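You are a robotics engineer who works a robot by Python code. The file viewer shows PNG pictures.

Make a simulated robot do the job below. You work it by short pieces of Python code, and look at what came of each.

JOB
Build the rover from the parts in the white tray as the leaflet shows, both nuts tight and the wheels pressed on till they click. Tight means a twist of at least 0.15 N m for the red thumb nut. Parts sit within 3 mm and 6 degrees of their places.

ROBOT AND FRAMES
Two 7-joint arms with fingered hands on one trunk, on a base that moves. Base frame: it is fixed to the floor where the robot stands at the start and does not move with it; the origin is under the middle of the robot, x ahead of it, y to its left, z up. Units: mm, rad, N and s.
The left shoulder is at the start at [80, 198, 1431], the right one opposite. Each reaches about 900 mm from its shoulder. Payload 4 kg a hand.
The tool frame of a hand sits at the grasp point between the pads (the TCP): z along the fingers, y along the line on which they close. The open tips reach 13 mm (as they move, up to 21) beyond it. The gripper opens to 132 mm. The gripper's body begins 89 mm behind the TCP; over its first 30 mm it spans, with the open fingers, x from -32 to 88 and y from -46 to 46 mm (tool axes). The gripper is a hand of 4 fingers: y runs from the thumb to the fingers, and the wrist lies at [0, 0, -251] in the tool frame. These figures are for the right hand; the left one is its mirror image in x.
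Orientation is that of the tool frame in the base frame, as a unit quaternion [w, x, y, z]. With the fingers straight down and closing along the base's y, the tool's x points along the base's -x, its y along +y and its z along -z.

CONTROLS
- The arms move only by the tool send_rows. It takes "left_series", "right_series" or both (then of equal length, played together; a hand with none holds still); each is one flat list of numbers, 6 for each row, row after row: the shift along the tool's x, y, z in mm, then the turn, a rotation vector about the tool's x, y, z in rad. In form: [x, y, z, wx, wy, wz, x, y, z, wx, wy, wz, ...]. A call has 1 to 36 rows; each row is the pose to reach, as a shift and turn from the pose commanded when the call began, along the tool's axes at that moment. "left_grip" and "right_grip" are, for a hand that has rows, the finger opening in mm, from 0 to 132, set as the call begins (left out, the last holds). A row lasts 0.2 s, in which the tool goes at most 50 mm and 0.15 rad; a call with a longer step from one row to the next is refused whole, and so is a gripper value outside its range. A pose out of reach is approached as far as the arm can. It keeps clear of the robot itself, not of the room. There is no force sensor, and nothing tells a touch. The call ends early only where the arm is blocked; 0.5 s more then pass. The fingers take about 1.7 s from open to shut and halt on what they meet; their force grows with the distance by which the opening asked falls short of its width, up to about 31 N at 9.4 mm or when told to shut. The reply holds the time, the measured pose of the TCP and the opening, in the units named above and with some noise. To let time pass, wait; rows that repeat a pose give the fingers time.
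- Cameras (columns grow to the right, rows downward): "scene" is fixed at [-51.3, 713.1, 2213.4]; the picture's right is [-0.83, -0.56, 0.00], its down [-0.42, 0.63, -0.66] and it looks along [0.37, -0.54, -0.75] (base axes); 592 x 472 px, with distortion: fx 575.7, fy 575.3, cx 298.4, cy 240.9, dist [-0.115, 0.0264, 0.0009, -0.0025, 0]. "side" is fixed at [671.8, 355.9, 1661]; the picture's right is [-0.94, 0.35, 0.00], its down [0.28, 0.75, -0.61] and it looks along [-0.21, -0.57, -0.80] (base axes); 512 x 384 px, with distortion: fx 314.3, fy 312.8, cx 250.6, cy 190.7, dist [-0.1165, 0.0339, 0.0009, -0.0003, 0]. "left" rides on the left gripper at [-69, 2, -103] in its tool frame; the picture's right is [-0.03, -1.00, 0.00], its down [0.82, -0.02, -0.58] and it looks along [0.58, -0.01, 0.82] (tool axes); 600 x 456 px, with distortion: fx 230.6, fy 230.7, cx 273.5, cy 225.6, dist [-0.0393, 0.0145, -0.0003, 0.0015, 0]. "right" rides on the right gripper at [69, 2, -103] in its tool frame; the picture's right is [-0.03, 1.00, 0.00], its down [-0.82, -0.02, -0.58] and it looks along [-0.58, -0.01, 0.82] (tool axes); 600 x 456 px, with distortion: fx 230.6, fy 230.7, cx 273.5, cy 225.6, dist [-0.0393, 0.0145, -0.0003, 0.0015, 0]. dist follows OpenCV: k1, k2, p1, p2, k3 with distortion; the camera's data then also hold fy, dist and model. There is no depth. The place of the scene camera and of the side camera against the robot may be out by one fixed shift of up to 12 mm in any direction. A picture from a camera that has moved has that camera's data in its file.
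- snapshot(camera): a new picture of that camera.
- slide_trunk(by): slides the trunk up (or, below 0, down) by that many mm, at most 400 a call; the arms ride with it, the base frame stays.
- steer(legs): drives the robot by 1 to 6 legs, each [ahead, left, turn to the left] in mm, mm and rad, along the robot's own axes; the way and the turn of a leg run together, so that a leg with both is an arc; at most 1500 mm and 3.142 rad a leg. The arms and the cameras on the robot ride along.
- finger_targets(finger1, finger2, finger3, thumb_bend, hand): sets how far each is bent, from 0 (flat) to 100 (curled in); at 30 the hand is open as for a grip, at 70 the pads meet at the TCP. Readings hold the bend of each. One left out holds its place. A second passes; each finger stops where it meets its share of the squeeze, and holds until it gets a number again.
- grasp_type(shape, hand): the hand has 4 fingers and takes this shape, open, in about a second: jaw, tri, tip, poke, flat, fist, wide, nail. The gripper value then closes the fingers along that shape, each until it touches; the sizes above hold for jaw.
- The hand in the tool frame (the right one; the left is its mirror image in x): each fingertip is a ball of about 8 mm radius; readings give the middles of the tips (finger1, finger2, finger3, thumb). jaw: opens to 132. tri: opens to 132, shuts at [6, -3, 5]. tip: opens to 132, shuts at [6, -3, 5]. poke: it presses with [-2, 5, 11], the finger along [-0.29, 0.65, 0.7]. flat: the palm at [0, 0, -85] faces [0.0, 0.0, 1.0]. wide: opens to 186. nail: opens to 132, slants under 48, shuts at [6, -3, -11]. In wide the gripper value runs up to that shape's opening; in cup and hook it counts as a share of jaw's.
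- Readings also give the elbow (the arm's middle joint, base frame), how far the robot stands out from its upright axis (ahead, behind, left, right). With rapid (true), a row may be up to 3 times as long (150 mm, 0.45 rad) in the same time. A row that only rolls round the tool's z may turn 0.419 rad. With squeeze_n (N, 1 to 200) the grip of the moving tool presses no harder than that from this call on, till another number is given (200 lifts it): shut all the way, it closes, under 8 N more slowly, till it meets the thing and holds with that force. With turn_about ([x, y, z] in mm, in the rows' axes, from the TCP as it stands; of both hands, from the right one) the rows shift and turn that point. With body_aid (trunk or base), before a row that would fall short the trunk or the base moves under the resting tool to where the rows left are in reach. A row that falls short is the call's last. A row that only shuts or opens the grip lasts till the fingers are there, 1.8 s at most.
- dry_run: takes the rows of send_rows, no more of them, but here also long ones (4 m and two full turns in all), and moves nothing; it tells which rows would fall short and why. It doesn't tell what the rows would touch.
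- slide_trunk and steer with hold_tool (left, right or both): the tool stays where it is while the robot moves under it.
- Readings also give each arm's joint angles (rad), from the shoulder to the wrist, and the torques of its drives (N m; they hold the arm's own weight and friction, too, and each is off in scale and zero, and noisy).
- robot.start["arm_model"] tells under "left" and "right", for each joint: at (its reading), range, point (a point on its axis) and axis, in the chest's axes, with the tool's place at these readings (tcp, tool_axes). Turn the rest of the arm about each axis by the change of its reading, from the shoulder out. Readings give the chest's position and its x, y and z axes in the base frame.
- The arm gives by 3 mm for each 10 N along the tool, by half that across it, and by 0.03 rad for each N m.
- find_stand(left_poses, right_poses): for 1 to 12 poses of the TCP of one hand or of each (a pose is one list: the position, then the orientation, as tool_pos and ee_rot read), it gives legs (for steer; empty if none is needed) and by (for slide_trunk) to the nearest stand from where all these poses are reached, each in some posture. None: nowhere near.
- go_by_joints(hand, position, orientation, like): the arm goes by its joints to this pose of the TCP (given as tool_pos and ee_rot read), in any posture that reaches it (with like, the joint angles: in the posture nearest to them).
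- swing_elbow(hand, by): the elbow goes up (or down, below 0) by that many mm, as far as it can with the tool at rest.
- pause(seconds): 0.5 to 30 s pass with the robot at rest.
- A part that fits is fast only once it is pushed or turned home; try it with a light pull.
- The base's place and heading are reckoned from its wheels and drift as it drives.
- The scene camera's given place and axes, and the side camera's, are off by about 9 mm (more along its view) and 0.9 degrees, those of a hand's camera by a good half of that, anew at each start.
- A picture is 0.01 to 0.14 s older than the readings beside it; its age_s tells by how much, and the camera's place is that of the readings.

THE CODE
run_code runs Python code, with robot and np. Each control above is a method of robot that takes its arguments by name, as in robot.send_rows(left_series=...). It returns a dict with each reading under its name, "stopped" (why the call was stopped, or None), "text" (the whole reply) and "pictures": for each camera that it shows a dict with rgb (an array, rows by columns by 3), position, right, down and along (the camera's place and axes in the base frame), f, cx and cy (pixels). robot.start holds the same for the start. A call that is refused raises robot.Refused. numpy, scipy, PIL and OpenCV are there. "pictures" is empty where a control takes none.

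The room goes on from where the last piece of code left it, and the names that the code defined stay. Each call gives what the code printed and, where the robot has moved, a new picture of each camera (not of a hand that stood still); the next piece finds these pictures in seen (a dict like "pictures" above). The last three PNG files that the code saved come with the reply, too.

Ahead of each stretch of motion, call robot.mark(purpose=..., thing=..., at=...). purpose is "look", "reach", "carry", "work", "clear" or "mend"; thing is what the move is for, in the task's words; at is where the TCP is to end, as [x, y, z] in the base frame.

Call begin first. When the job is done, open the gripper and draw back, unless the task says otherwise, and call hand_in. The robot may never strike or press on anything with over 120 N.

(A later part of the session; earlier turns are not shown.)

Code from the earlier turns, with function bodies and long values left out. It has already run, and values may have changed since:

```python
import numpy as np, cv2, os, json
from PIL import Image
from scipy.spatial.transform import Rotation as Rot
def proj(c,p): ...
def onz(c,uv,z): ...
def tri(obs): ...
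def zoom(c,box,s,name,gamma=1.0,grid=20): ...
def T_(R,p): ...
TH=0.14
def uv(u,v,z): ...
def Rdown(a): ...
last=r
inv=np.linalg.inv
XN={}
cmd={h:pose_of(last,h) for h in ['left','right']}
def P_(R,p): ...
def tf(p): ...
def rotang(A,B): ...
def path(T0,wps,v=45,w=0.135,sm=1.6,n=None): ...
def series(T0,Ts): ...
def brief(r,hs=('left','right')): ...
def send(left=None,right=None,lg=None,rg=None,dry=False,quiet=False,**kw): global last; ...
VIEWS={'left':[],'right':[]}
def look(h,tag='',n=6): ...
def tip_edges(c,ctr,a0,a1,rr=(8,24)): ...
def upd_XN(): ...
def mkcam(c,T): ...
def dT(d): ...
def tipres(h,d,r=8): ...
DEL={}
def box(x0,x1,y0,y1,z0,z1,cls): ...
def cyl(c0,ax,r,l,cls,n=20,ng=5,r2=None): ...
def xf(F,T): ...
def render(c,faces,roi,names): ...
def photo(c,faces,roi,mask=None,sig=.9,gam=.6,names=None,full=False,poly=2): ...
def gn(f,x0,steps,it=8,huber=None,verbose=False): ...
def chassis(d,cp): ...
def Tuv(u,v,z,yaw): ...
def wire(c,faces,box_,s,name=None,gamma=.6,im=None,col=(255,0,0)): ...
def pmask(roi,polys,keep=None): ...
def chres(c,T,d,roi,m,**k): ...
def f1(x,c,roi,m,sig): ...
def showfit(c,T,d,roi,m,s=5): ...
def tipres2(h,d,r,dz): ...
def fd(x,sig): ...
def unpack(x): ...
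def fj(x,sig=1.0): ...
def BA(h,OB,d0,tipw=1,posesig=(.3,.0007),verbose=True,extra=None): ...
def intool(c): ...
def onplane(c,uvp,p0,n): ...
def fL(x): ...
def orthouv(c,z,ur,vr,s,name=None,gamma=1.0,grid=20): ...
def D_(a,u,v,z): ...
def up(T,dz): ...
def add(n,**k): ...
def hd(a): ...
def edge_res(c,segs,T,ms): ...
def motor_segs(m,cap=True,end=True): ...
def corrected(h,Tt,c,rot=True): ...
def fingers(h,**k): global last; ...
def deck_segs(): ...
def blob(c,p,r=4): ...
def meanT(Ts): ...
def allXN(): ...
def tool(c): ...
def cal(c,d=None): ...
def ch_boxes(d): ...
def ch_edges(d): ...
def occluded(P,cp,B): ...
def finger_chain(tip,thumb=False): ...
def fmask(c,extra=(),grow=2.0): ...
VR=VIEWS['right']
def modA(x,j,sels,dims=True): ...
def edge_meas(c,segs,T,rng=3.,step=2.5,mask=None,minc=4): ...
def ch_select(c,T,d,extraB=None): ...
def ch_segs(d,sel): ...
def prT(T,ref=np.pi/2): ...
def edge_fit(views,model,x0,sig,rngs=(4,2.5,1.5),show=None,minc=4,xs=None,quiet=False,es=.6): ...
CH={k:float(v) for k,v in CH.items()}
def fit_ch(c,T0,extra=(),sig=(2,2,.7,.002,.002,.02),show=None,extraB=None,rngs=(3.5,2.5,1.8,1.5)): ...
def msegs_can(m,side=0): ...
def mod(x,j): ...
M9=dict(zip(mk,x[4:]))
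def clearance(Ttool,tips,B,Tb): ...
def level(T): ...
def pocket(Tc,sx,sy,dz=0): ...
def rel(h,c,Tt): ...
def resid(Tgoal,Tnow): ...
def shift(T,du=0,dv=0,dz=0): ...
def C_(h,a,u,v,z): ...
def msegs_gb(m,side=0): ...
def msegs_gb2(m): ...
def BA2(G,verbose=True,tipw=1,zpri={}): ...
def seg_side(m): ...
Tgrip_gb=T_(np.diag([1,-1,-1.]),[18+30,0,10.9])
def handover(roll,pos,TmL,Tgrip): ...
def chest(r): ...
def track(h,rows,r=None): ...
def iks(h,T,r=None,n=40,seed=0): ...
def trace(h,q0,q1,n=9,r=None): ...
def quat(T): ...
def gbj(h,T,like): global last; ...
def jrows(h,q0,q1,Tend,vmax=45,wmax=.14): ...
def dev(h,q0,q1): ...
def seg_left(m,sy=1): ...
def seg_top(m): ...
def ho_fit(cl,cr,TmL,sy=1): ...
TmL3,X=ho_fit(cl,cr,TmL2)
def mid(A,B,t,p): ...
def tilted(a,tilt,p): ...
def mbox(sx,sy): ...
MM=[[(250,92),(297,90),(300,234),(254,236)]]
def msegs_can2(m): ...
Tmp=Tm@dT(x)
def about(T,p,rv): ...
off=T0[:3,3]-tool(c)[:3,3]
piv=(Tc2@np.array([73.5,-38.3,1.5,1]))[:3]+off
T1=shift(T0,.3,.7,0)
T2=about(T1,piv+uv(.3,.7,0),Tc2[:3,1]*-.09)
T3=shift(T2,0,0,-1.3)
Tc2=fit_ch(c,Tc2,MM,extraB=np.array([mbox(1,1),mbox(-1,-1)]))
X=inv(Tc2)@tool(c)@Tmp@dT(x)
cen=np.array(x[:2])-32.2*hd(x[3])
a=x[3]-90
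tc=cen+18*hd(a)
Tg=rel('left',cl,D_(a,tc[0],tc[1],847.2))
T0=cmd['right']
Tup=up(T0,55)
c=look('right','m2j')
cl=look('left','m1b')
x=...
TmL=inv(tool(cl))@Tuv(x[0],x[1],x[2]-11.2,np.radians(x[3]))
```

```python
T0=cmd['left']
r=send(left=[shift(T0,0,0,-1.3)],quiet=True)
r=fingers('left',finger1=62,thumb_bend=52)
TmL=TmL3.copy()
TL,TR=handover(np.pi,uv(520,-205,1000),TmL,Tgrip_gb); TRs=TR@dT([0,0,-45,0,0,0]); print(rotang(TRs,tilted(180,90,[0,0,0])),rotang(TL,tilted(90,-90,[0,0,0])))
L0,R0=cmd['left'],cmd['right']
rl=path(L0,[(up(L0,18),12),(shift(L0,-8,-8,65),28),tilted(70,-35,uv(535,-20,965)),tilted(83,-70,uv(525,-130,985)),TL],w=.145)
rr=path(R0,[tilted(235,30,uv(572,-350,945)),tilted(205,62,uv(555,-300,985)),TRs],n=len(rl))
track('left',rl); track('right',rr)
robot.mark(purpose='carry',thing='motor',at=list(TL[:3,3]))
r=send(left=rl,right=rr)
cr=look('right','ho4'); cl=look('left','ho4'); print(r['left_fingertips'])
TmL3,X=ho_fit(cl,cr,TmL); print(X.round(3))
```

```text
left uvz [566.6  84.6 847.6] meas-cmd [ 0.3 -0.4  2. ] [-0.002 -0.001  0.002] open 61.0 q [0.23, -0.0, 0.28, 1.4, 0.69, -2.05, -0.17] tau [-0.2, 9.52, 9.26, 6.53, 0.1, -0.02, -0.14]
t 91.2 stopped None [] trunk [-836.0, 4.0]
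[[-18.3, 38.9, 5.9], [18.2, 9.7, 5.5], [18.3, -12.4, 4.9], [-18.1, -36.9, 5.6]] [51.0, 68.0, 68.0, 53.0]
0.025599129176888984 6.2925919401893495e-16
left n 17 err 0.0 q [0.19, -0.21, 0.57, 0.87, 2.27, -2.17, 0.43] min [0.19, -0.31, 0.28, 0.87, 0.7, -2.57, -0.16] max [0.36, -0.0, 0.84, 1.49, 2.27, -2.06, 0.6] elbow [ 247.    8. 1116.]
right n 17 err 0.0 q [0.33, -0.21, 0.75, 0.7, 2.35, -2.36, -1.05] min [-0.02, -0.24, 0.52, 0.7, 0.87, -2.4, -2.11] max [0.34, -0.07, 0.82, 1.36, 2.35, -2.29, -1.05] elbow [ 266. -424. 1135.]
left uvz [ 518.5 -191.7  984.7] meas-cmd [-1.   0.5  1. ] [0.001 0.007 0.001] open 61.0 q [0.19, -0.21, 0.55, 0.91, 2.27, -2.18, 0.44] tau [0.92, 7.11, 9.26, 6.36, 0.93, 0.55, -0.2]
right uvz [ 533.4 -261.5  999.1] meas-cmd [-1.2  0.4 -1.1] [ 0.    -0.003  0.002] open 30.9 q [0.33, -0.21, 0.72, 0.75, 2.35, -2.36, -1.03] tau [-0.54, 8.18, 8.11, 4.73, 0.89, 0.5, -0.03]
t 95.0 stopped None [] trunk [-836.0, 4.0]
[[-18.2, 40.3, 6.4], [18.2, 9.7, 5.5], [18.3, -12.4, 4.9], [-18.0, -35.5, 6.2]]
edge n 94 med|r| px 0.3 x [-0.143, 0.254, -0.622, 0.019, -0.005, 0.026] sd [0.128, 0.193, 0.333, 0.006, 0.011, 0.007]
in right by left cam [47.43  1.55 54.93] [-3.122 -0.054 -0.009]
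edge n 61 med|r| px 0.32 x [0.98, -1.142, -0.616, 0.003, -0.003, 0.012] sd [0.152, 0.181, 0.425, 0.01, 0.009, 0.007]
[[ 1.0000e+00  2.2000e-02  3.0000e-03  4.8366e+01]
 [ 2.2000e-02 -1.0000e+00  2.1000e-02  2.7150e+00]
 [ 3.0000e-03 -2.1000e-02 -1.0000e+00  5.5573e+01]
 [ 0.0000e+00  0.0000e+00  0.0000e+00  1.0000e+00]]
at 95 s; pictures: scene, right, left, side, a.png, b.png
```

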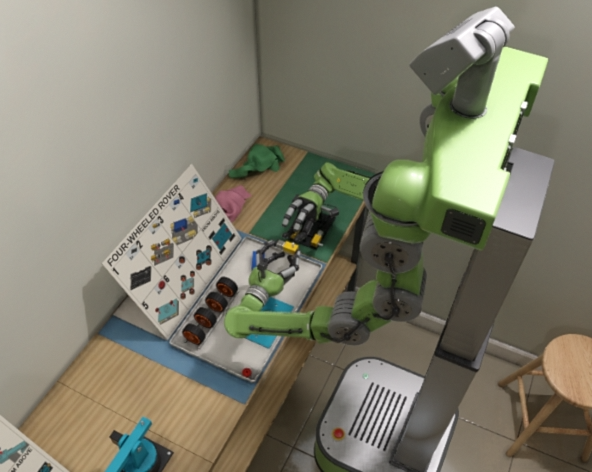

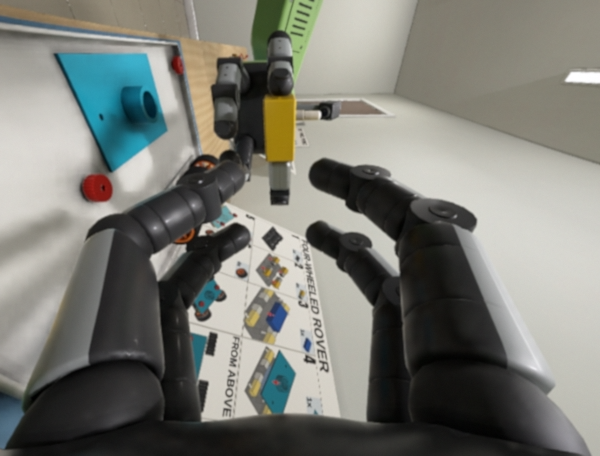

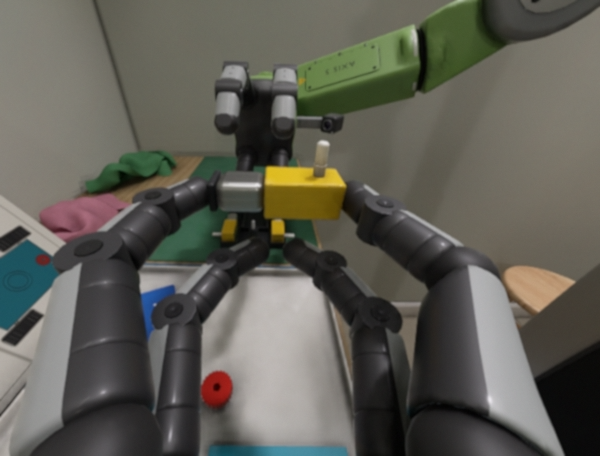

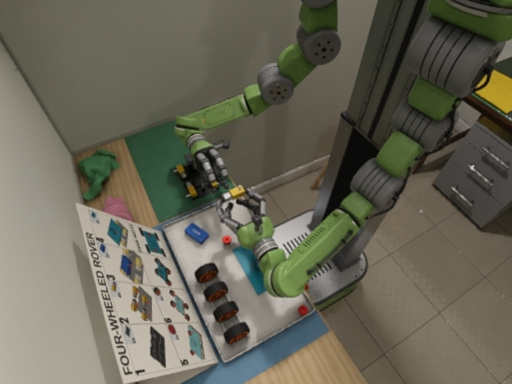

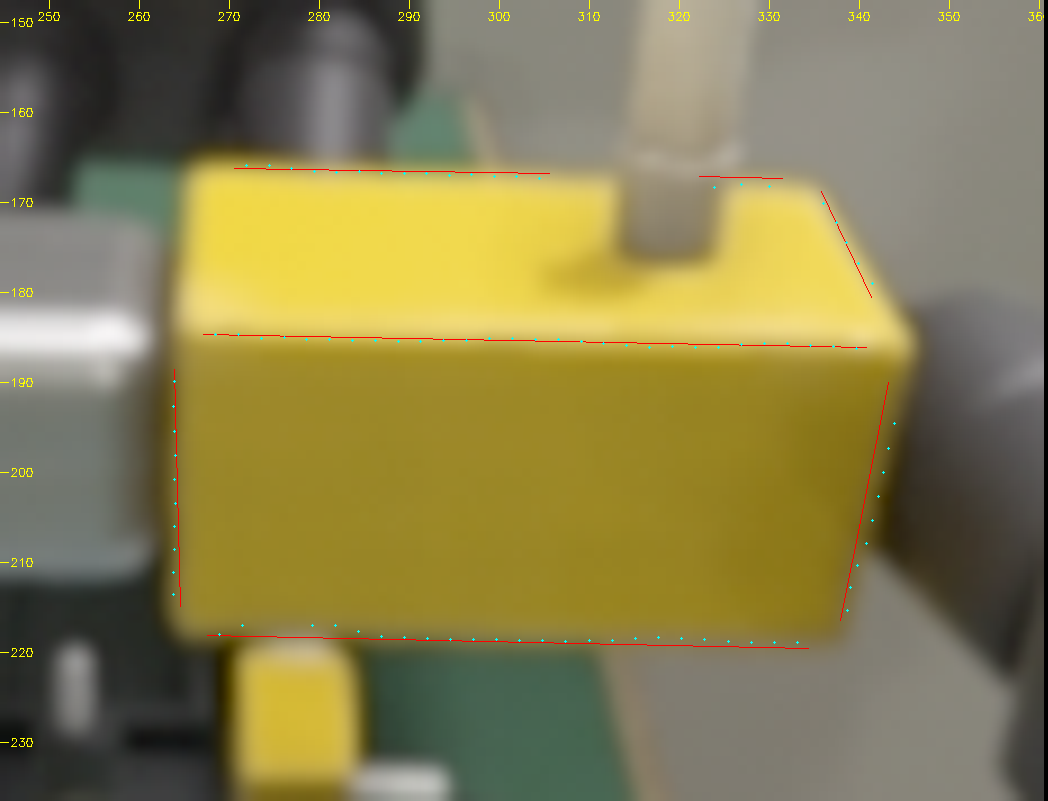

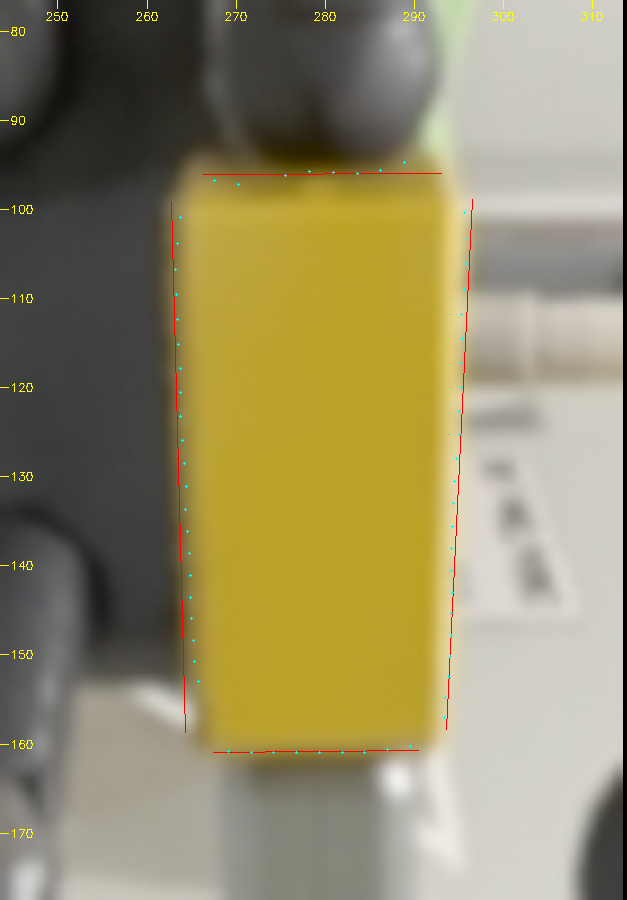

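```python
Tg_=Tgrip_gb.copy(); Tg_[2,3]=9.0
Tt=cmd['right']@X@dT([-.6,0,0,0,0,0])@inv(Tg_)
robot.mark(purpose='reach',thing='motor',at=list(Tt[:3,3]))
r=send(right=path(cmd['right'],[(Tt@dT([0,0,-20,0,0,0]),15),(Tt,9)]))
cr=look('right','ho5'); cl=look('left','ho5')
x=edge_fit([(intool(cr),None)],lambda y,j:(msegs_gb2(M9),Tgrip_gb@dT(y)),np.zeros(6),[2,2,2,.02,.01,.02],rngs=(4,2,1.5),minc=2)
Image.fromarray(np.hstack([zoom(x,(170,70,390,300),3.3,None,gamma=.8,grid=10) for x in (cr,cl)])).save('a.png')
```

```text
right uvz [ 534.9 -214.6 1001.9] meas-cmd [-1.1  0.8 -0.1] [ 0.005 -0.002  0.005] open 30.9 q [0.2, -0.27, 0.72, 0.83, 2.25, -2.15, -1.1] tau [-0.54, 6.9, 8.64, 5.51, 0.97, 0.39, -0.04]
t 96.5 stopped None [] trunk [-836.0, 4.0]
edge n 66 med|r| px 0.23 x [0.097, -0.29, 1.872, -0.003, 0.008, 0.041] sd [0.189, 0.197, 0.523, 0.018, 0.009, 0.005]
at 97 s; pictures: scene, right, left, side, a.png
```

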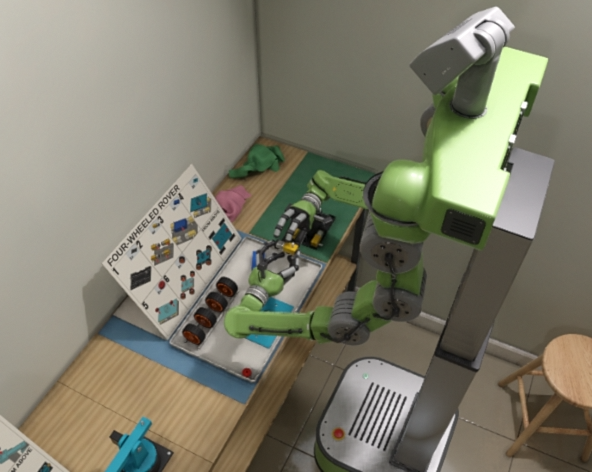

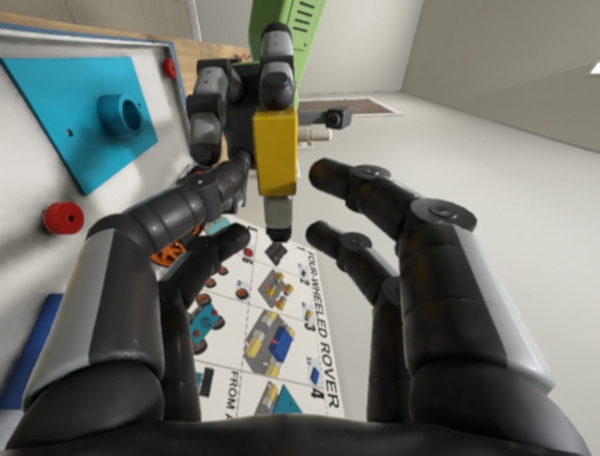

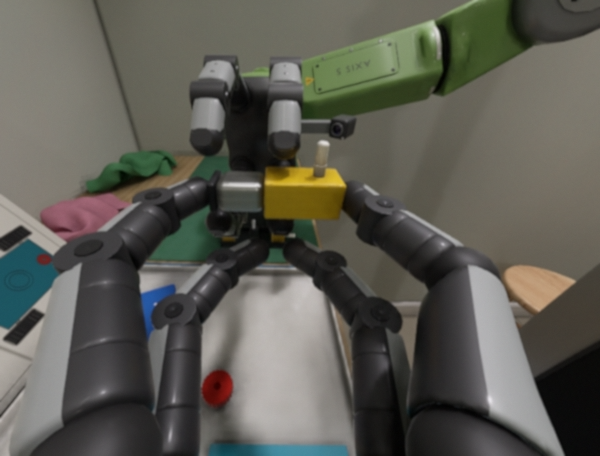

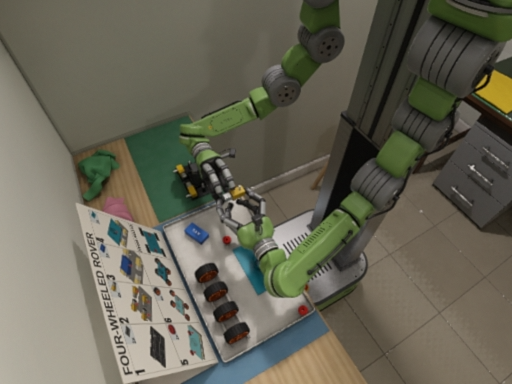

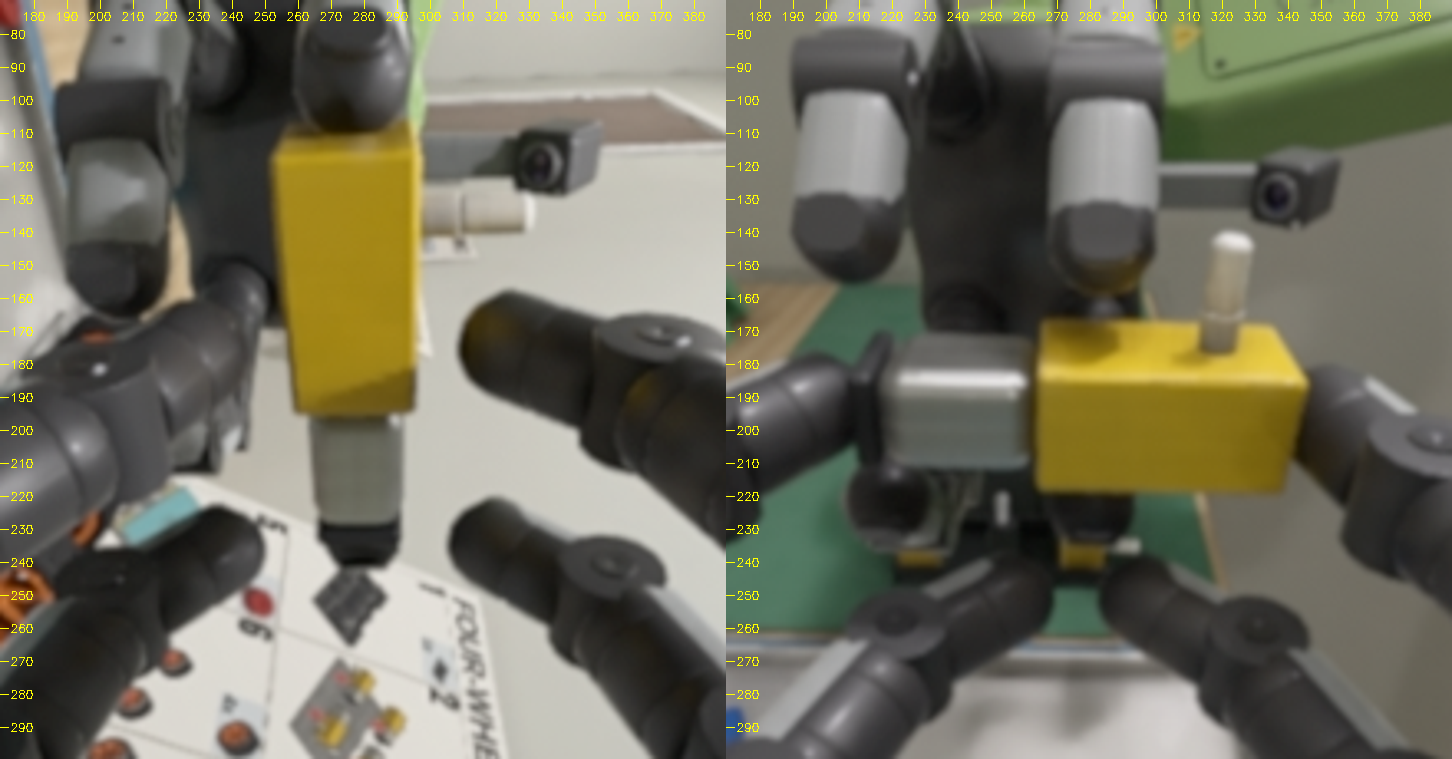

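```python
for a,b in (((265.3,166.3),(295.8,195)),((336.5,168.3),(298,115.5))):
    p,e=tri([(cal(cl),a),(cal(cr),b)]); print((inv(tool(cr))@np.r_[p,1])[:3].round(1),(inv(tool(cl))@np.r_[p,1])[:3].round(1),e)
cb=[c for c in VR if c['tag']=='m3b'][0]
Image.fromarray(np.hstack([zoom(x,(235,95,320,245),7,None,gamma=.8,grid=10) for x in (cb,cr)])).save('a.png')
for n,(a,b) in {'ho1':((229.5,111.5),(235,128)),'ho2':((220,123),(225,134)),'ho5':((333,120),(336.5,129))}.items():
    R1=[c for c in VR if c['tag']==n][0]; L1=[c for c in VIEWS['left'] if c['tag']==n][0]
    print(n,proj(cal(R1),cal(L1)['position']).round(1),a,proj(cal(L1),cal(R1)['position']).round(1),b)
```

```text
[9.5 8.9 1.4] [-27.7   6.5  20.2] [array([-0.6, -1.4]), array([-1.3, -0.8])]
[45.2 10.   6.5] [-29.  -29.1  14.1] [array([-1.1,  0.2]), array([ 0.4, -1.3])]
ho1 [[225.6 113.4]] (229.5, 111.5) [[238.9 128.7]] (235, 128)
ho2 [[214.8 126.4]] (220, 123) [[229. 135.]] (225, 134)
ho5 [[336.3 125. ]] (333, 120) [[331.2 133.4]] (336.5, 129)
at 97 s; pictures: a.png
```

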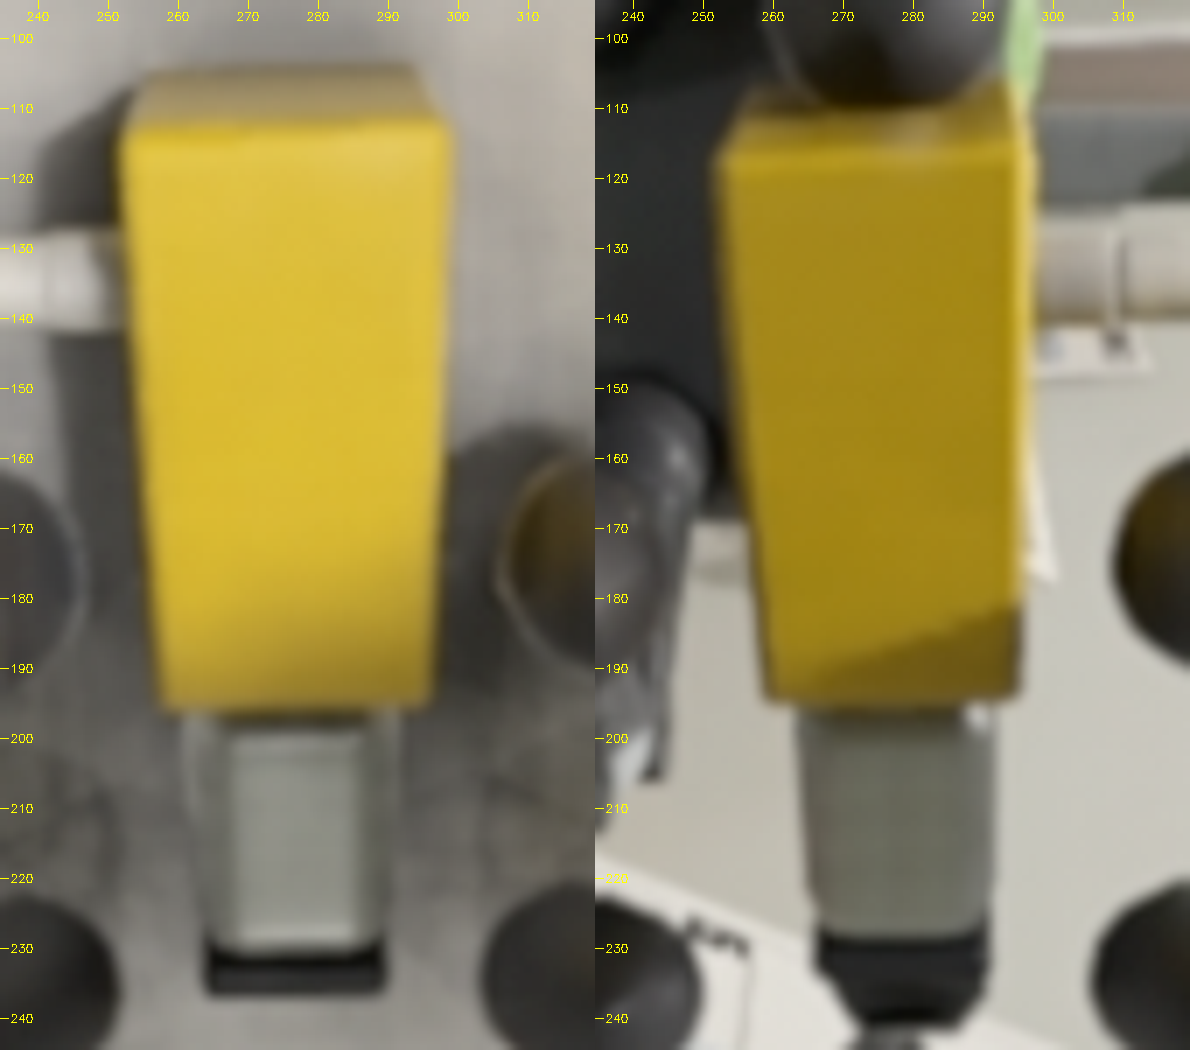

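```python
for h in DEL: DEL[h]=DEL[h].copy(); DEL[h][:3]+=XN[h][:3,:3].T@np.array([0,0,-2.15]); print(h,(XN[h]@dT(DEL[h]))[:3,3].round(1))
ZPL=827.3
r=send(right=[cmd['right']@dT([-2.6,0,2,0,0,0])]*2,quiet=True)
r=fingers('right',finger1=73,thumb_bend=65)
cr=look('right','ho6'); zoom(cr,(190,70,370,260),4,'a.png',gamma=.8,grid=10);
```

```text
left [-71.1   2.5 -98.4]
right [  63.6   -0.3 -103. ]
right uvz [ 539.  -213.6 1001.9] meas-cmd [ 0.4 -0.1  0. ] [ 0.005 -0.     0.003] open 16.1 q [0.19, -0.25, 0.72, 0.82, 2.24, -2.14, -1.11] tau [-0.84, 7.82, 8.17, 5.01, 0.95, 0.31, -0.02]
t 98.4 stopped None [] trunk [-836.0, 4.0]
[[17.7, 15.0, 5.4], [-17.9, 23.7, 4.8], [-18.6, -23.7, 4.4], [18.3, -16.5, 6.4]] [66.0, 60.0, 61.0, 66.0]
at 98 s; pictures: scene, right, side, a.png
```

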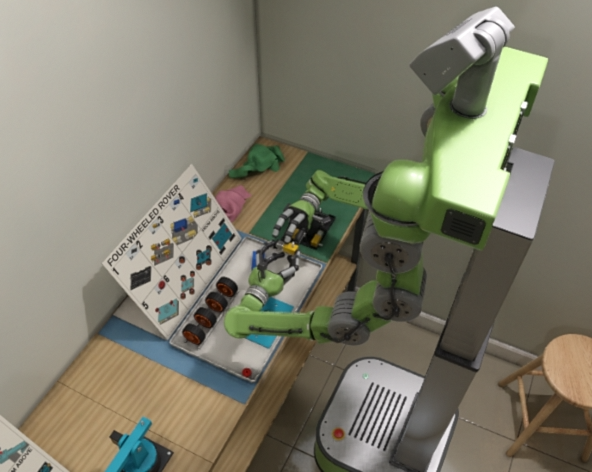

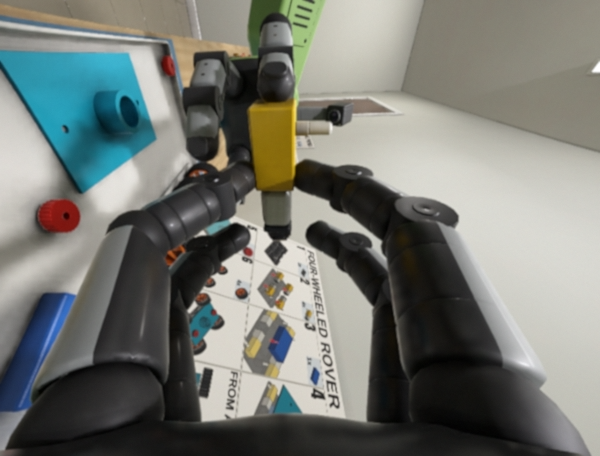

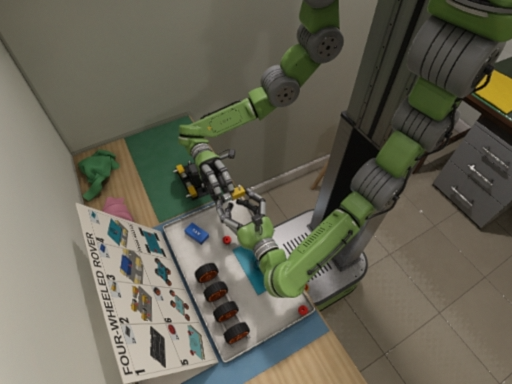

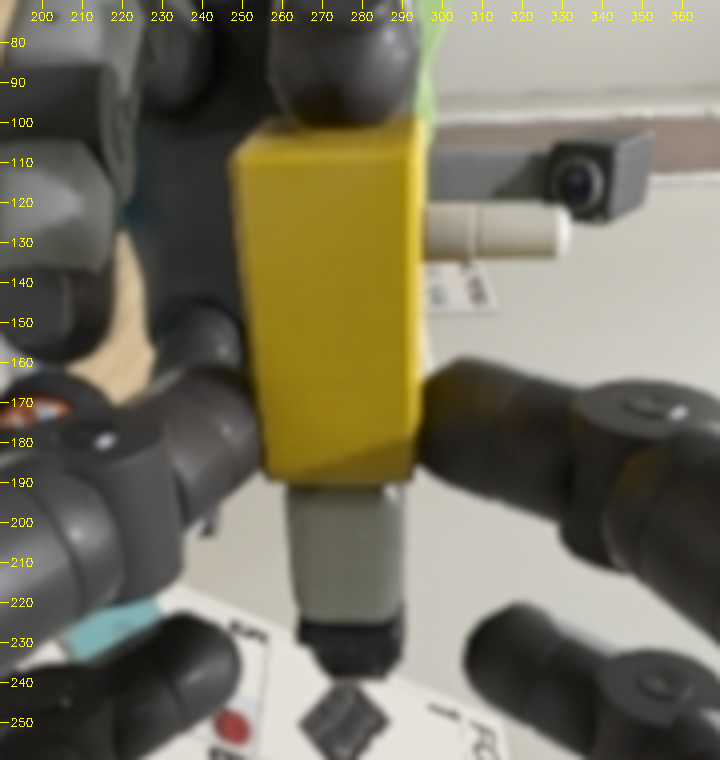

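```python
Tc=level(Tc2); Tc[:3,3]=uv(549,-444.3,ZPL)
Tm=Tgrip_gb.copy(); Tm[:3,3]=[49.2,-.7,10.7]
Tt=pocket(Tc,-1,1)@inv(Tm); print(tf(Tt[:3,3]))
L0,R0=cmd['left'],cmd['right']; Lb=L0@dT([0,0,-45,0,0,0]); TL1=D_(90,485,128,915)
rl=path(L0,[(Lb,16),tilted(90,-55,uv(505,-20,975)),tilted(90,-20,uv(492,80,940)),TL1],w=.14)
rr=[R0]*3+path(R0,[tilted(205,65,uv(530,-300,980)),tilted(232,38,uv(520,-385,945)),tilted(255,14,uv(512,-448,908)),up(Tt,40),(up(Tt,15),14)],w=.145)
track('left',rl); track('right',rr)
robot.mark(purpose='clear',thing='motor',at=list(Lb[:3,3]))
r=fingers('left',finger1=47,thumb_bend=47)
robot.mark(purpose='carry',thing='motor',at=list(Tt[:3,3]))
r=send(left=rl,right=rr)
cr=look('right','m1e'); cl=look('left','nA1')
MM=[[(243,95),(303,95),(300,200),(296,238),(260,238),(252,200)]]
Tch=fit_ch(cr,Tc,MM,show='a.png',extraB=np.array([mbox(1,1),mbox(-1,-1),mbox(1,-1)]))
x=edge_fit([(intool(cr),None)],lambda y,j:(msegs_gb2(M9),Tm@dT(y)),np.zeros(6),[1,2,1,.06,.02,.03],rngs=(4,3,2,1.5),minc=2,show='b.png')
Tm2=Tm@dT(x); resid(pocket(Tch,-1,1),tool(cr)@Tm2)
zoom(cl,(140,40,420,250),4.5,'c.png',gamma=.8,grid=10);
```

```text
[ 510.13973623 -468.9219394   849.2       ]
left n 16 err 0.0 q [0.41, -0.26, 0.45, 1.7, 0.93, -2.43, 0.51] min [0.2, -0.35, 0.45, 0.86, 0.93, -2.78, 0.45] max [0.54, -0.17, 0.89, 1.7, 2.33, -2.2, 0.91] elbow [ 210.    7. 1104.]
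right n 22 err 0.0 q [0.22, -0.21, 0.33, 1.62, 0.76, -2.17, -2.6] min [0.19, -0.3, 0.33, 0.82, 0.76, -2.56, -2.6] max [0.4, -0.21, 0.81, 1.64, 2.24, -2.13, -1.11] elbow [ 211. -403. 1098.]
left uvz [ 518.7 -192.2  983.7] meas-cmd [-0.9  0.1 -0. ] [0.002 0.004 0.   ] open 77.8 q [0.19, -0.21, 0.55, 0.92, 2.27, -2.18, 0.44] tau [0.36, 7.13, 8.56, 5.88, 1.0, 0.5, -0.17]
t 99.3 stopped None [] trunk [-836.0, 4.0]
[[-17.5, 45.8, 4.5], [18.2, 9.7, 5.5], [18.3, -12.4, 4.9], [-17.8, -47.6, 5.1]] [47.0, 68.0, 68.0, 47.0]
left uvz [485.4 126.9 914.9] meas-cmd [ 0.4 -1.1 -0.1] [-0.001  0.002 -0.003] open 77.7 q [0.42, -0.33, 0.58, 1.61, 0.89, -2.37, 0.46] tau [0.07, 6.23, 9.08, 6.67, -0.02, 0.0, -0.16]
right uvz [ 508.4 -468.3  863.9] meas-cmd [-1.7  0.6 -0.3] [0.    0.006 0.   ] open 16.0 q [0.22, -0.21, 0.32, 1.62, 0.76, -2.17, -2.61] tau [-0.97, 6.24, 7.32, 6.36, -0.14, 0.0, 0.0]
t 104.1 stopped None [] trunk [-836.0, 4.0]
edge n 105 med|r| px 0.24 x [0.729, -0.618, -0.26, -0.001, 0.0, -0.003] sd [0.104, 0.11, 0.2, 0.002, 0.002, 0.002]
chassis ([549.61, -443.57, 827.04], [-0.0005, 0.0002, 0.0023])
edge n 101 med|r| px 0.23 x [0.352, -0.03, 2.227, -0.016, -0.023, 0.029] sd [0.066, 0.152, 0.248, 0.016, 0.004, 0.004]
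off (goal frame) origin [ 0.34 -1.45 17.18] bottom mid [ 0.61 -2.7  16.48] rot [-0.0213 -0.0225  0.0314]
at 104 s; pictures: scene, right, left, side, a.png, b.png, c.png
```

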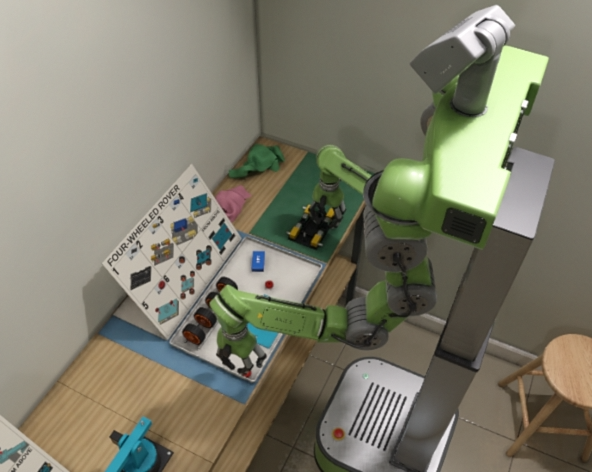

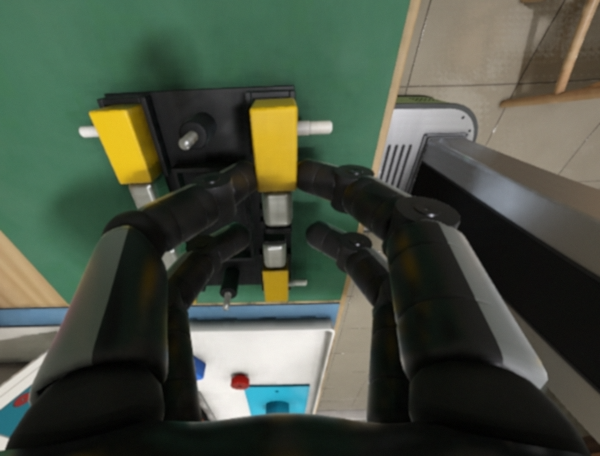

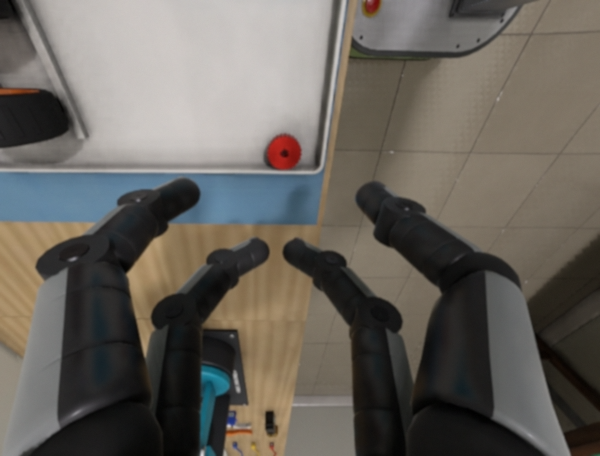

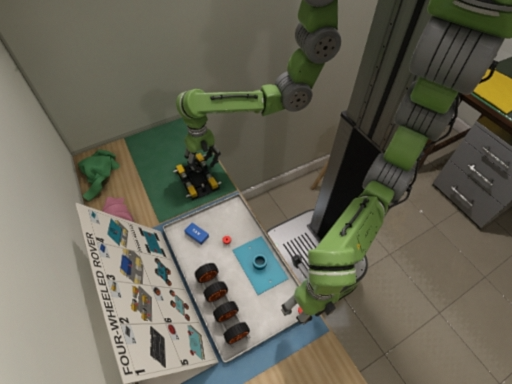

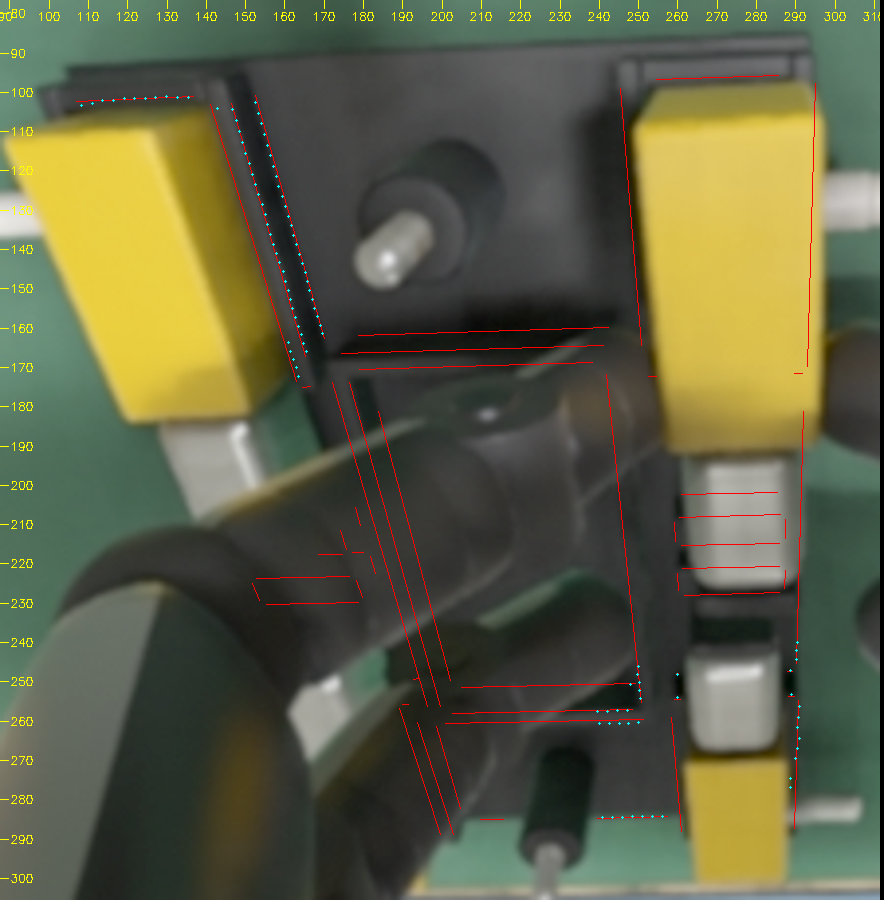

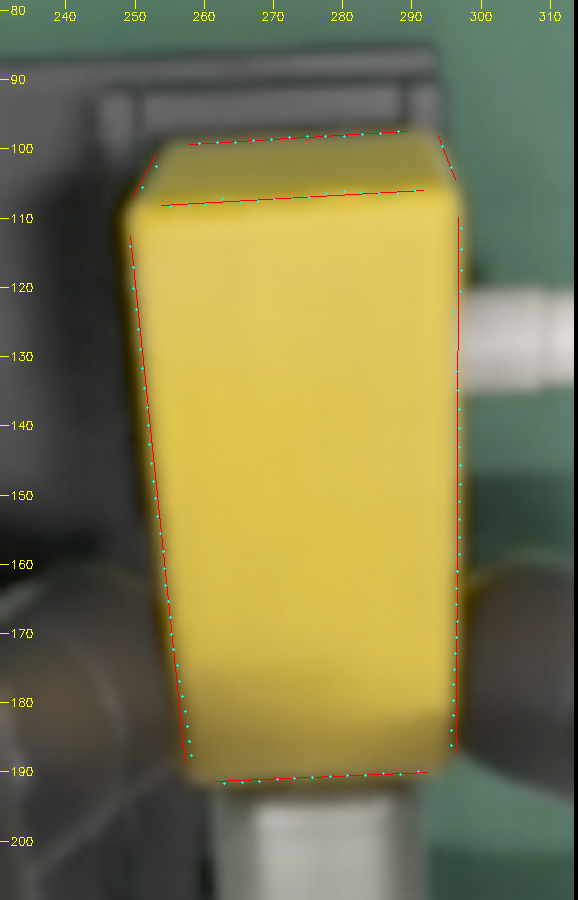

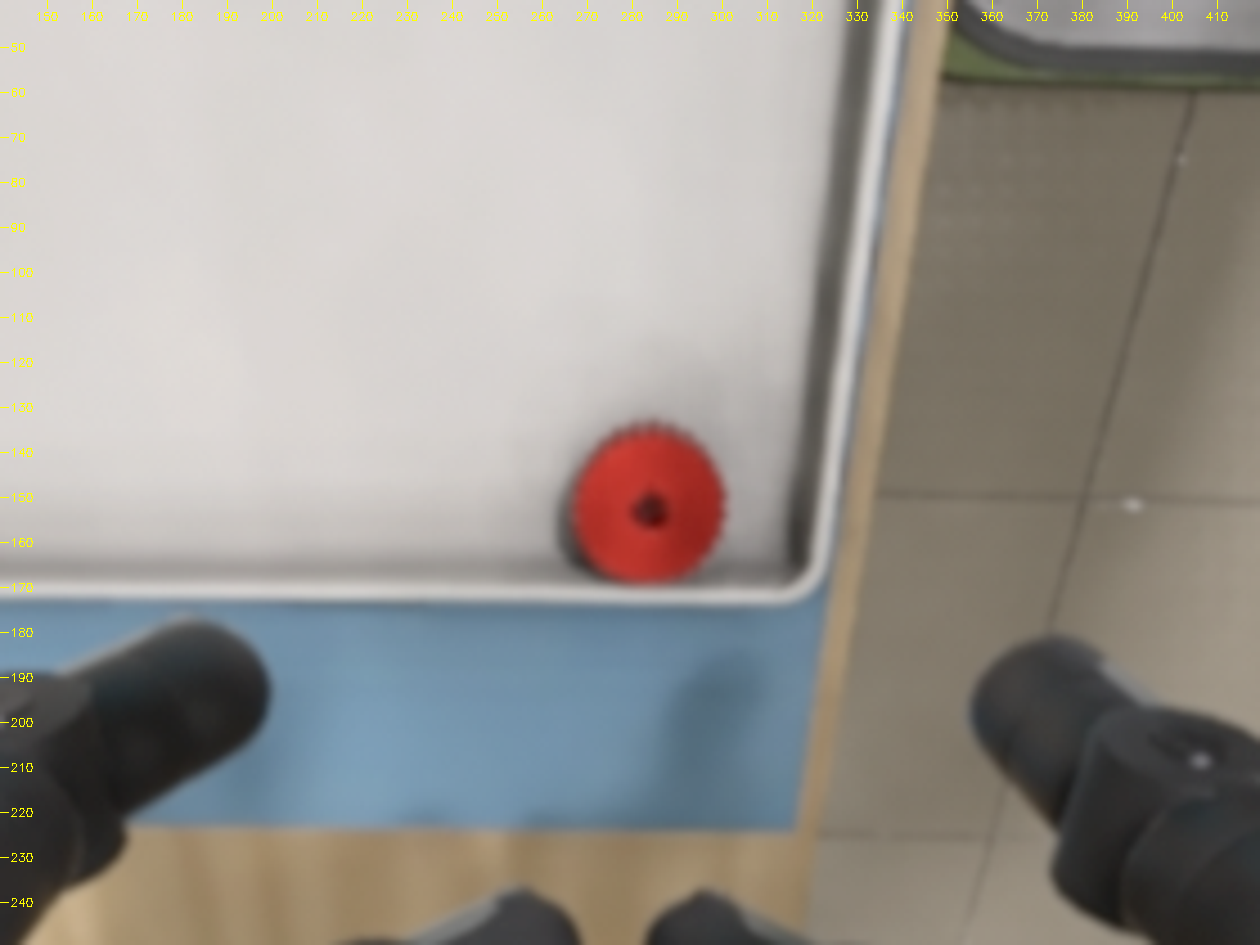

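```python
import inspect
Tt=pocket(level(Tch),-1,1)@inv(Tm2)
print(np.round(Tt,3)); print(np.round(tool(cr),3)); print(np.round(cmd['right'],3))
```

```text
[[ 1.13000e-01 -9.93000e-01  1.30000e-02  5.72264e+02]
 [-9.93000e-01 -1.13000e-01  2.50000e-02 -3.91886e+02]
 [-2.30000e-02 -1.60000e-02 -1.00000e+00  8.47847e+02]
 [ 0.00000e+00  0.00000e+00  0.00000e+00  1.00000e+00]]
[[ 1.44000e-01 -9.90000e-01 -5.00000e-03  5.69480e+02]
 [-9.90000e-01 -1.44000e-01 -0.00000e+00 -3.92414e+02]
 [-0.00000e+00  5.00000e-03 -1.00000e+00  8.63898e+02]
 [ 0.00000e+00  0.00000e+00  0.00000e+00  1.00000e+00]]
[[ 1.45000e-01 -9.89000e-01  0.00000e+00  5.70583e+02]
 [-9.89000e-01 -1.45000e-01  0.00000e+00 -3.93148e+02]
 [ 0.00000e+00  0.00000e+00 -1.00000e+00  8.64200e+02]
 [ 0.00000e+00  0.00000e+00  0.00000e+00  1.00000e+00]]
at 104 s; pictures: none, as the robot has not moved
```

```python
print(CH)
B=np.vstack([ch_boxes(CH),mbox(1,1),mbox(-1,-1),mbox(1,-1)])
print(clearance(Tt,last['right_fingertips'],B,level(Tch)))
print(last['right_fingertips'])
zoom(cr,(150,100,450,400),3,'a.png',gamma=.7)
print(np.round(Tm2,3))
```

```text
{'L': 77.39860023125462, 'W': 51.02776236834056, 'h': 7.681544328201344, 'yo': 48.209373997327376, 'yi': 28.44067032289575, 'rt': 2.7408771604616025, 'xe': 74.2077505114541, 'xs': 33.532449025674744, 'xc': 8.188229369844338, 'xc2': 2.3869039975924986, 'yc0': 28.84409076811021, 'yc1': 47.93584962022614, 'bx': 36.07777997109276, 'by': 20.038072585757117, 'bt': 2.7125994138384755, 'px': 60.0, 'pr': 6.0, 'ph': 23.0, 'sr': 2.5, 'sh': 37.0, 't': 3.5}
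[(-0.6, 5, [-41.0, 53.0, 15.0]), (7.3, 8, [-6.0, 61.0, 16.0]), (3.6, 22, [-6.0, 13.0, 17.0]), (0.6, 6, [-43.0, 23.0, 16.0])]
[[17.7, 15.0, 5.4], [-17.9, 23.7, 4.8], [-18.6, -23.7, 4.4], [18.0, -15.6, 5.0]]
[[ 9.9900e-01 -2.9000e-02 -2.3000e-02  4.9552e+01]
 [-2.9000e-02 -9.9900e-01 -1.6000e-02 -6.7000e-01]
 [-2.3000e-02  1.7000e-02 -1.0000e+00  8.4730e+00]
 [ 0.0000e+00  0.0000e+00  0.0000e+00  1.0000e+00]]
at 104 s; pictures: a.png
```

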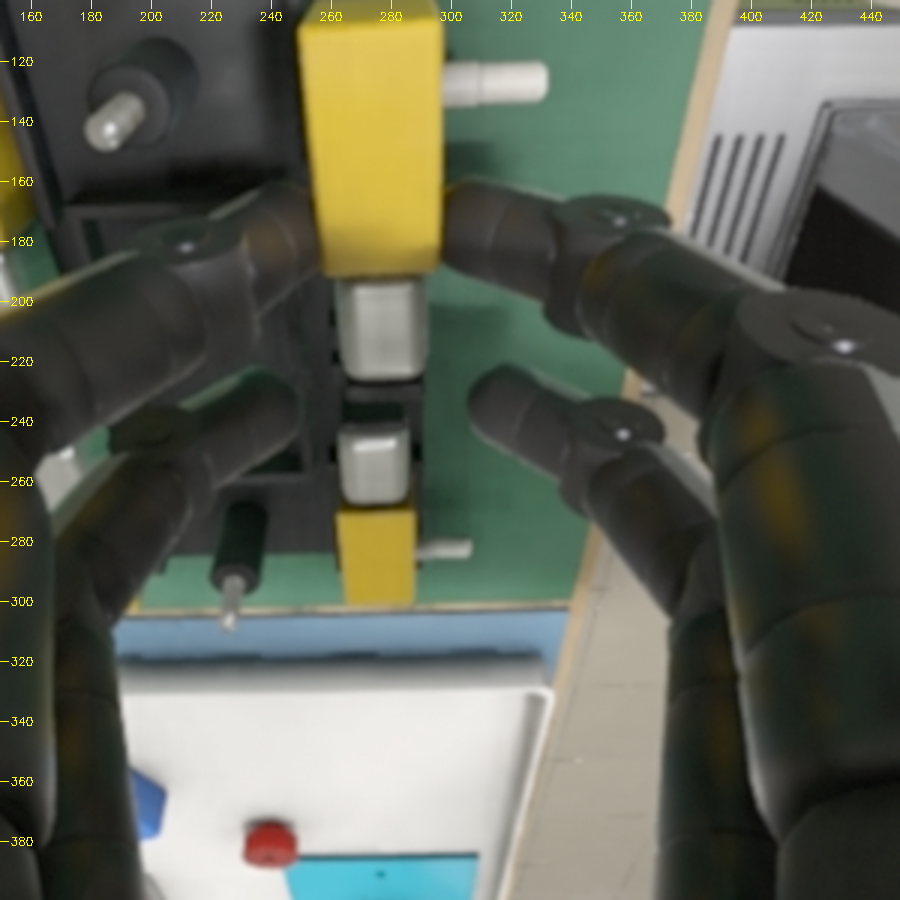

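```python
Tg=rel('right',cr,up(Tt,10.8))
robot.mark(purpose='carry',thing='motor',at=up(Tt,2)[:3,3].tolist())
T0=cmd['right']
r=send(right=path(T0,[(Tg,6)])+[Tg])
cr=look('right','m1f')
Tch2=fit_ch(cr,Tch,MM,show='a.png',extraB=np.array([mbox(1,1),mbox(-1,-1),mbox(1,-1)]))
resid(pocket(level(Tch2),-1,1),tool(cr)@Tm2)
zoom(cr,(200,90,380,320),4,'b.png',gamma=.6)
```

```text
right uvz [ 512.3 -469.5  860.2] meas-cmd [-0.7 -0.7  1.2] [0.002 0.005 0.002] open 16.0 q [0.24, -0.21, 0.31, 1.62, 0.76, -2.12, -2.62] tau [-0.51, 6.34, 7.47, 6.58, -0.07, 0.01, 0.0]
t 105.0 stopped None [] trunk [-836.0, 4.0]
edge n 135 med|r| px 0.31 x [-0.558, -0.365, 0.713, -0.0, 0.0, -0.003] sd [0.102, 0.105, 0.18, 0.002, 0.002, 0.002]
chassis ([549.98, -444.12, 827.75], [-0.0006, 0.0005, -0.0003])
off (goal frame) origin [ 0.87  0.2  10.95] bottom mid [ 0.86  0.05 10.98] rot [-0.0006  0.0011  0.0044]
at 105 s; pictures: scene, right, side, a.png, b.png
```

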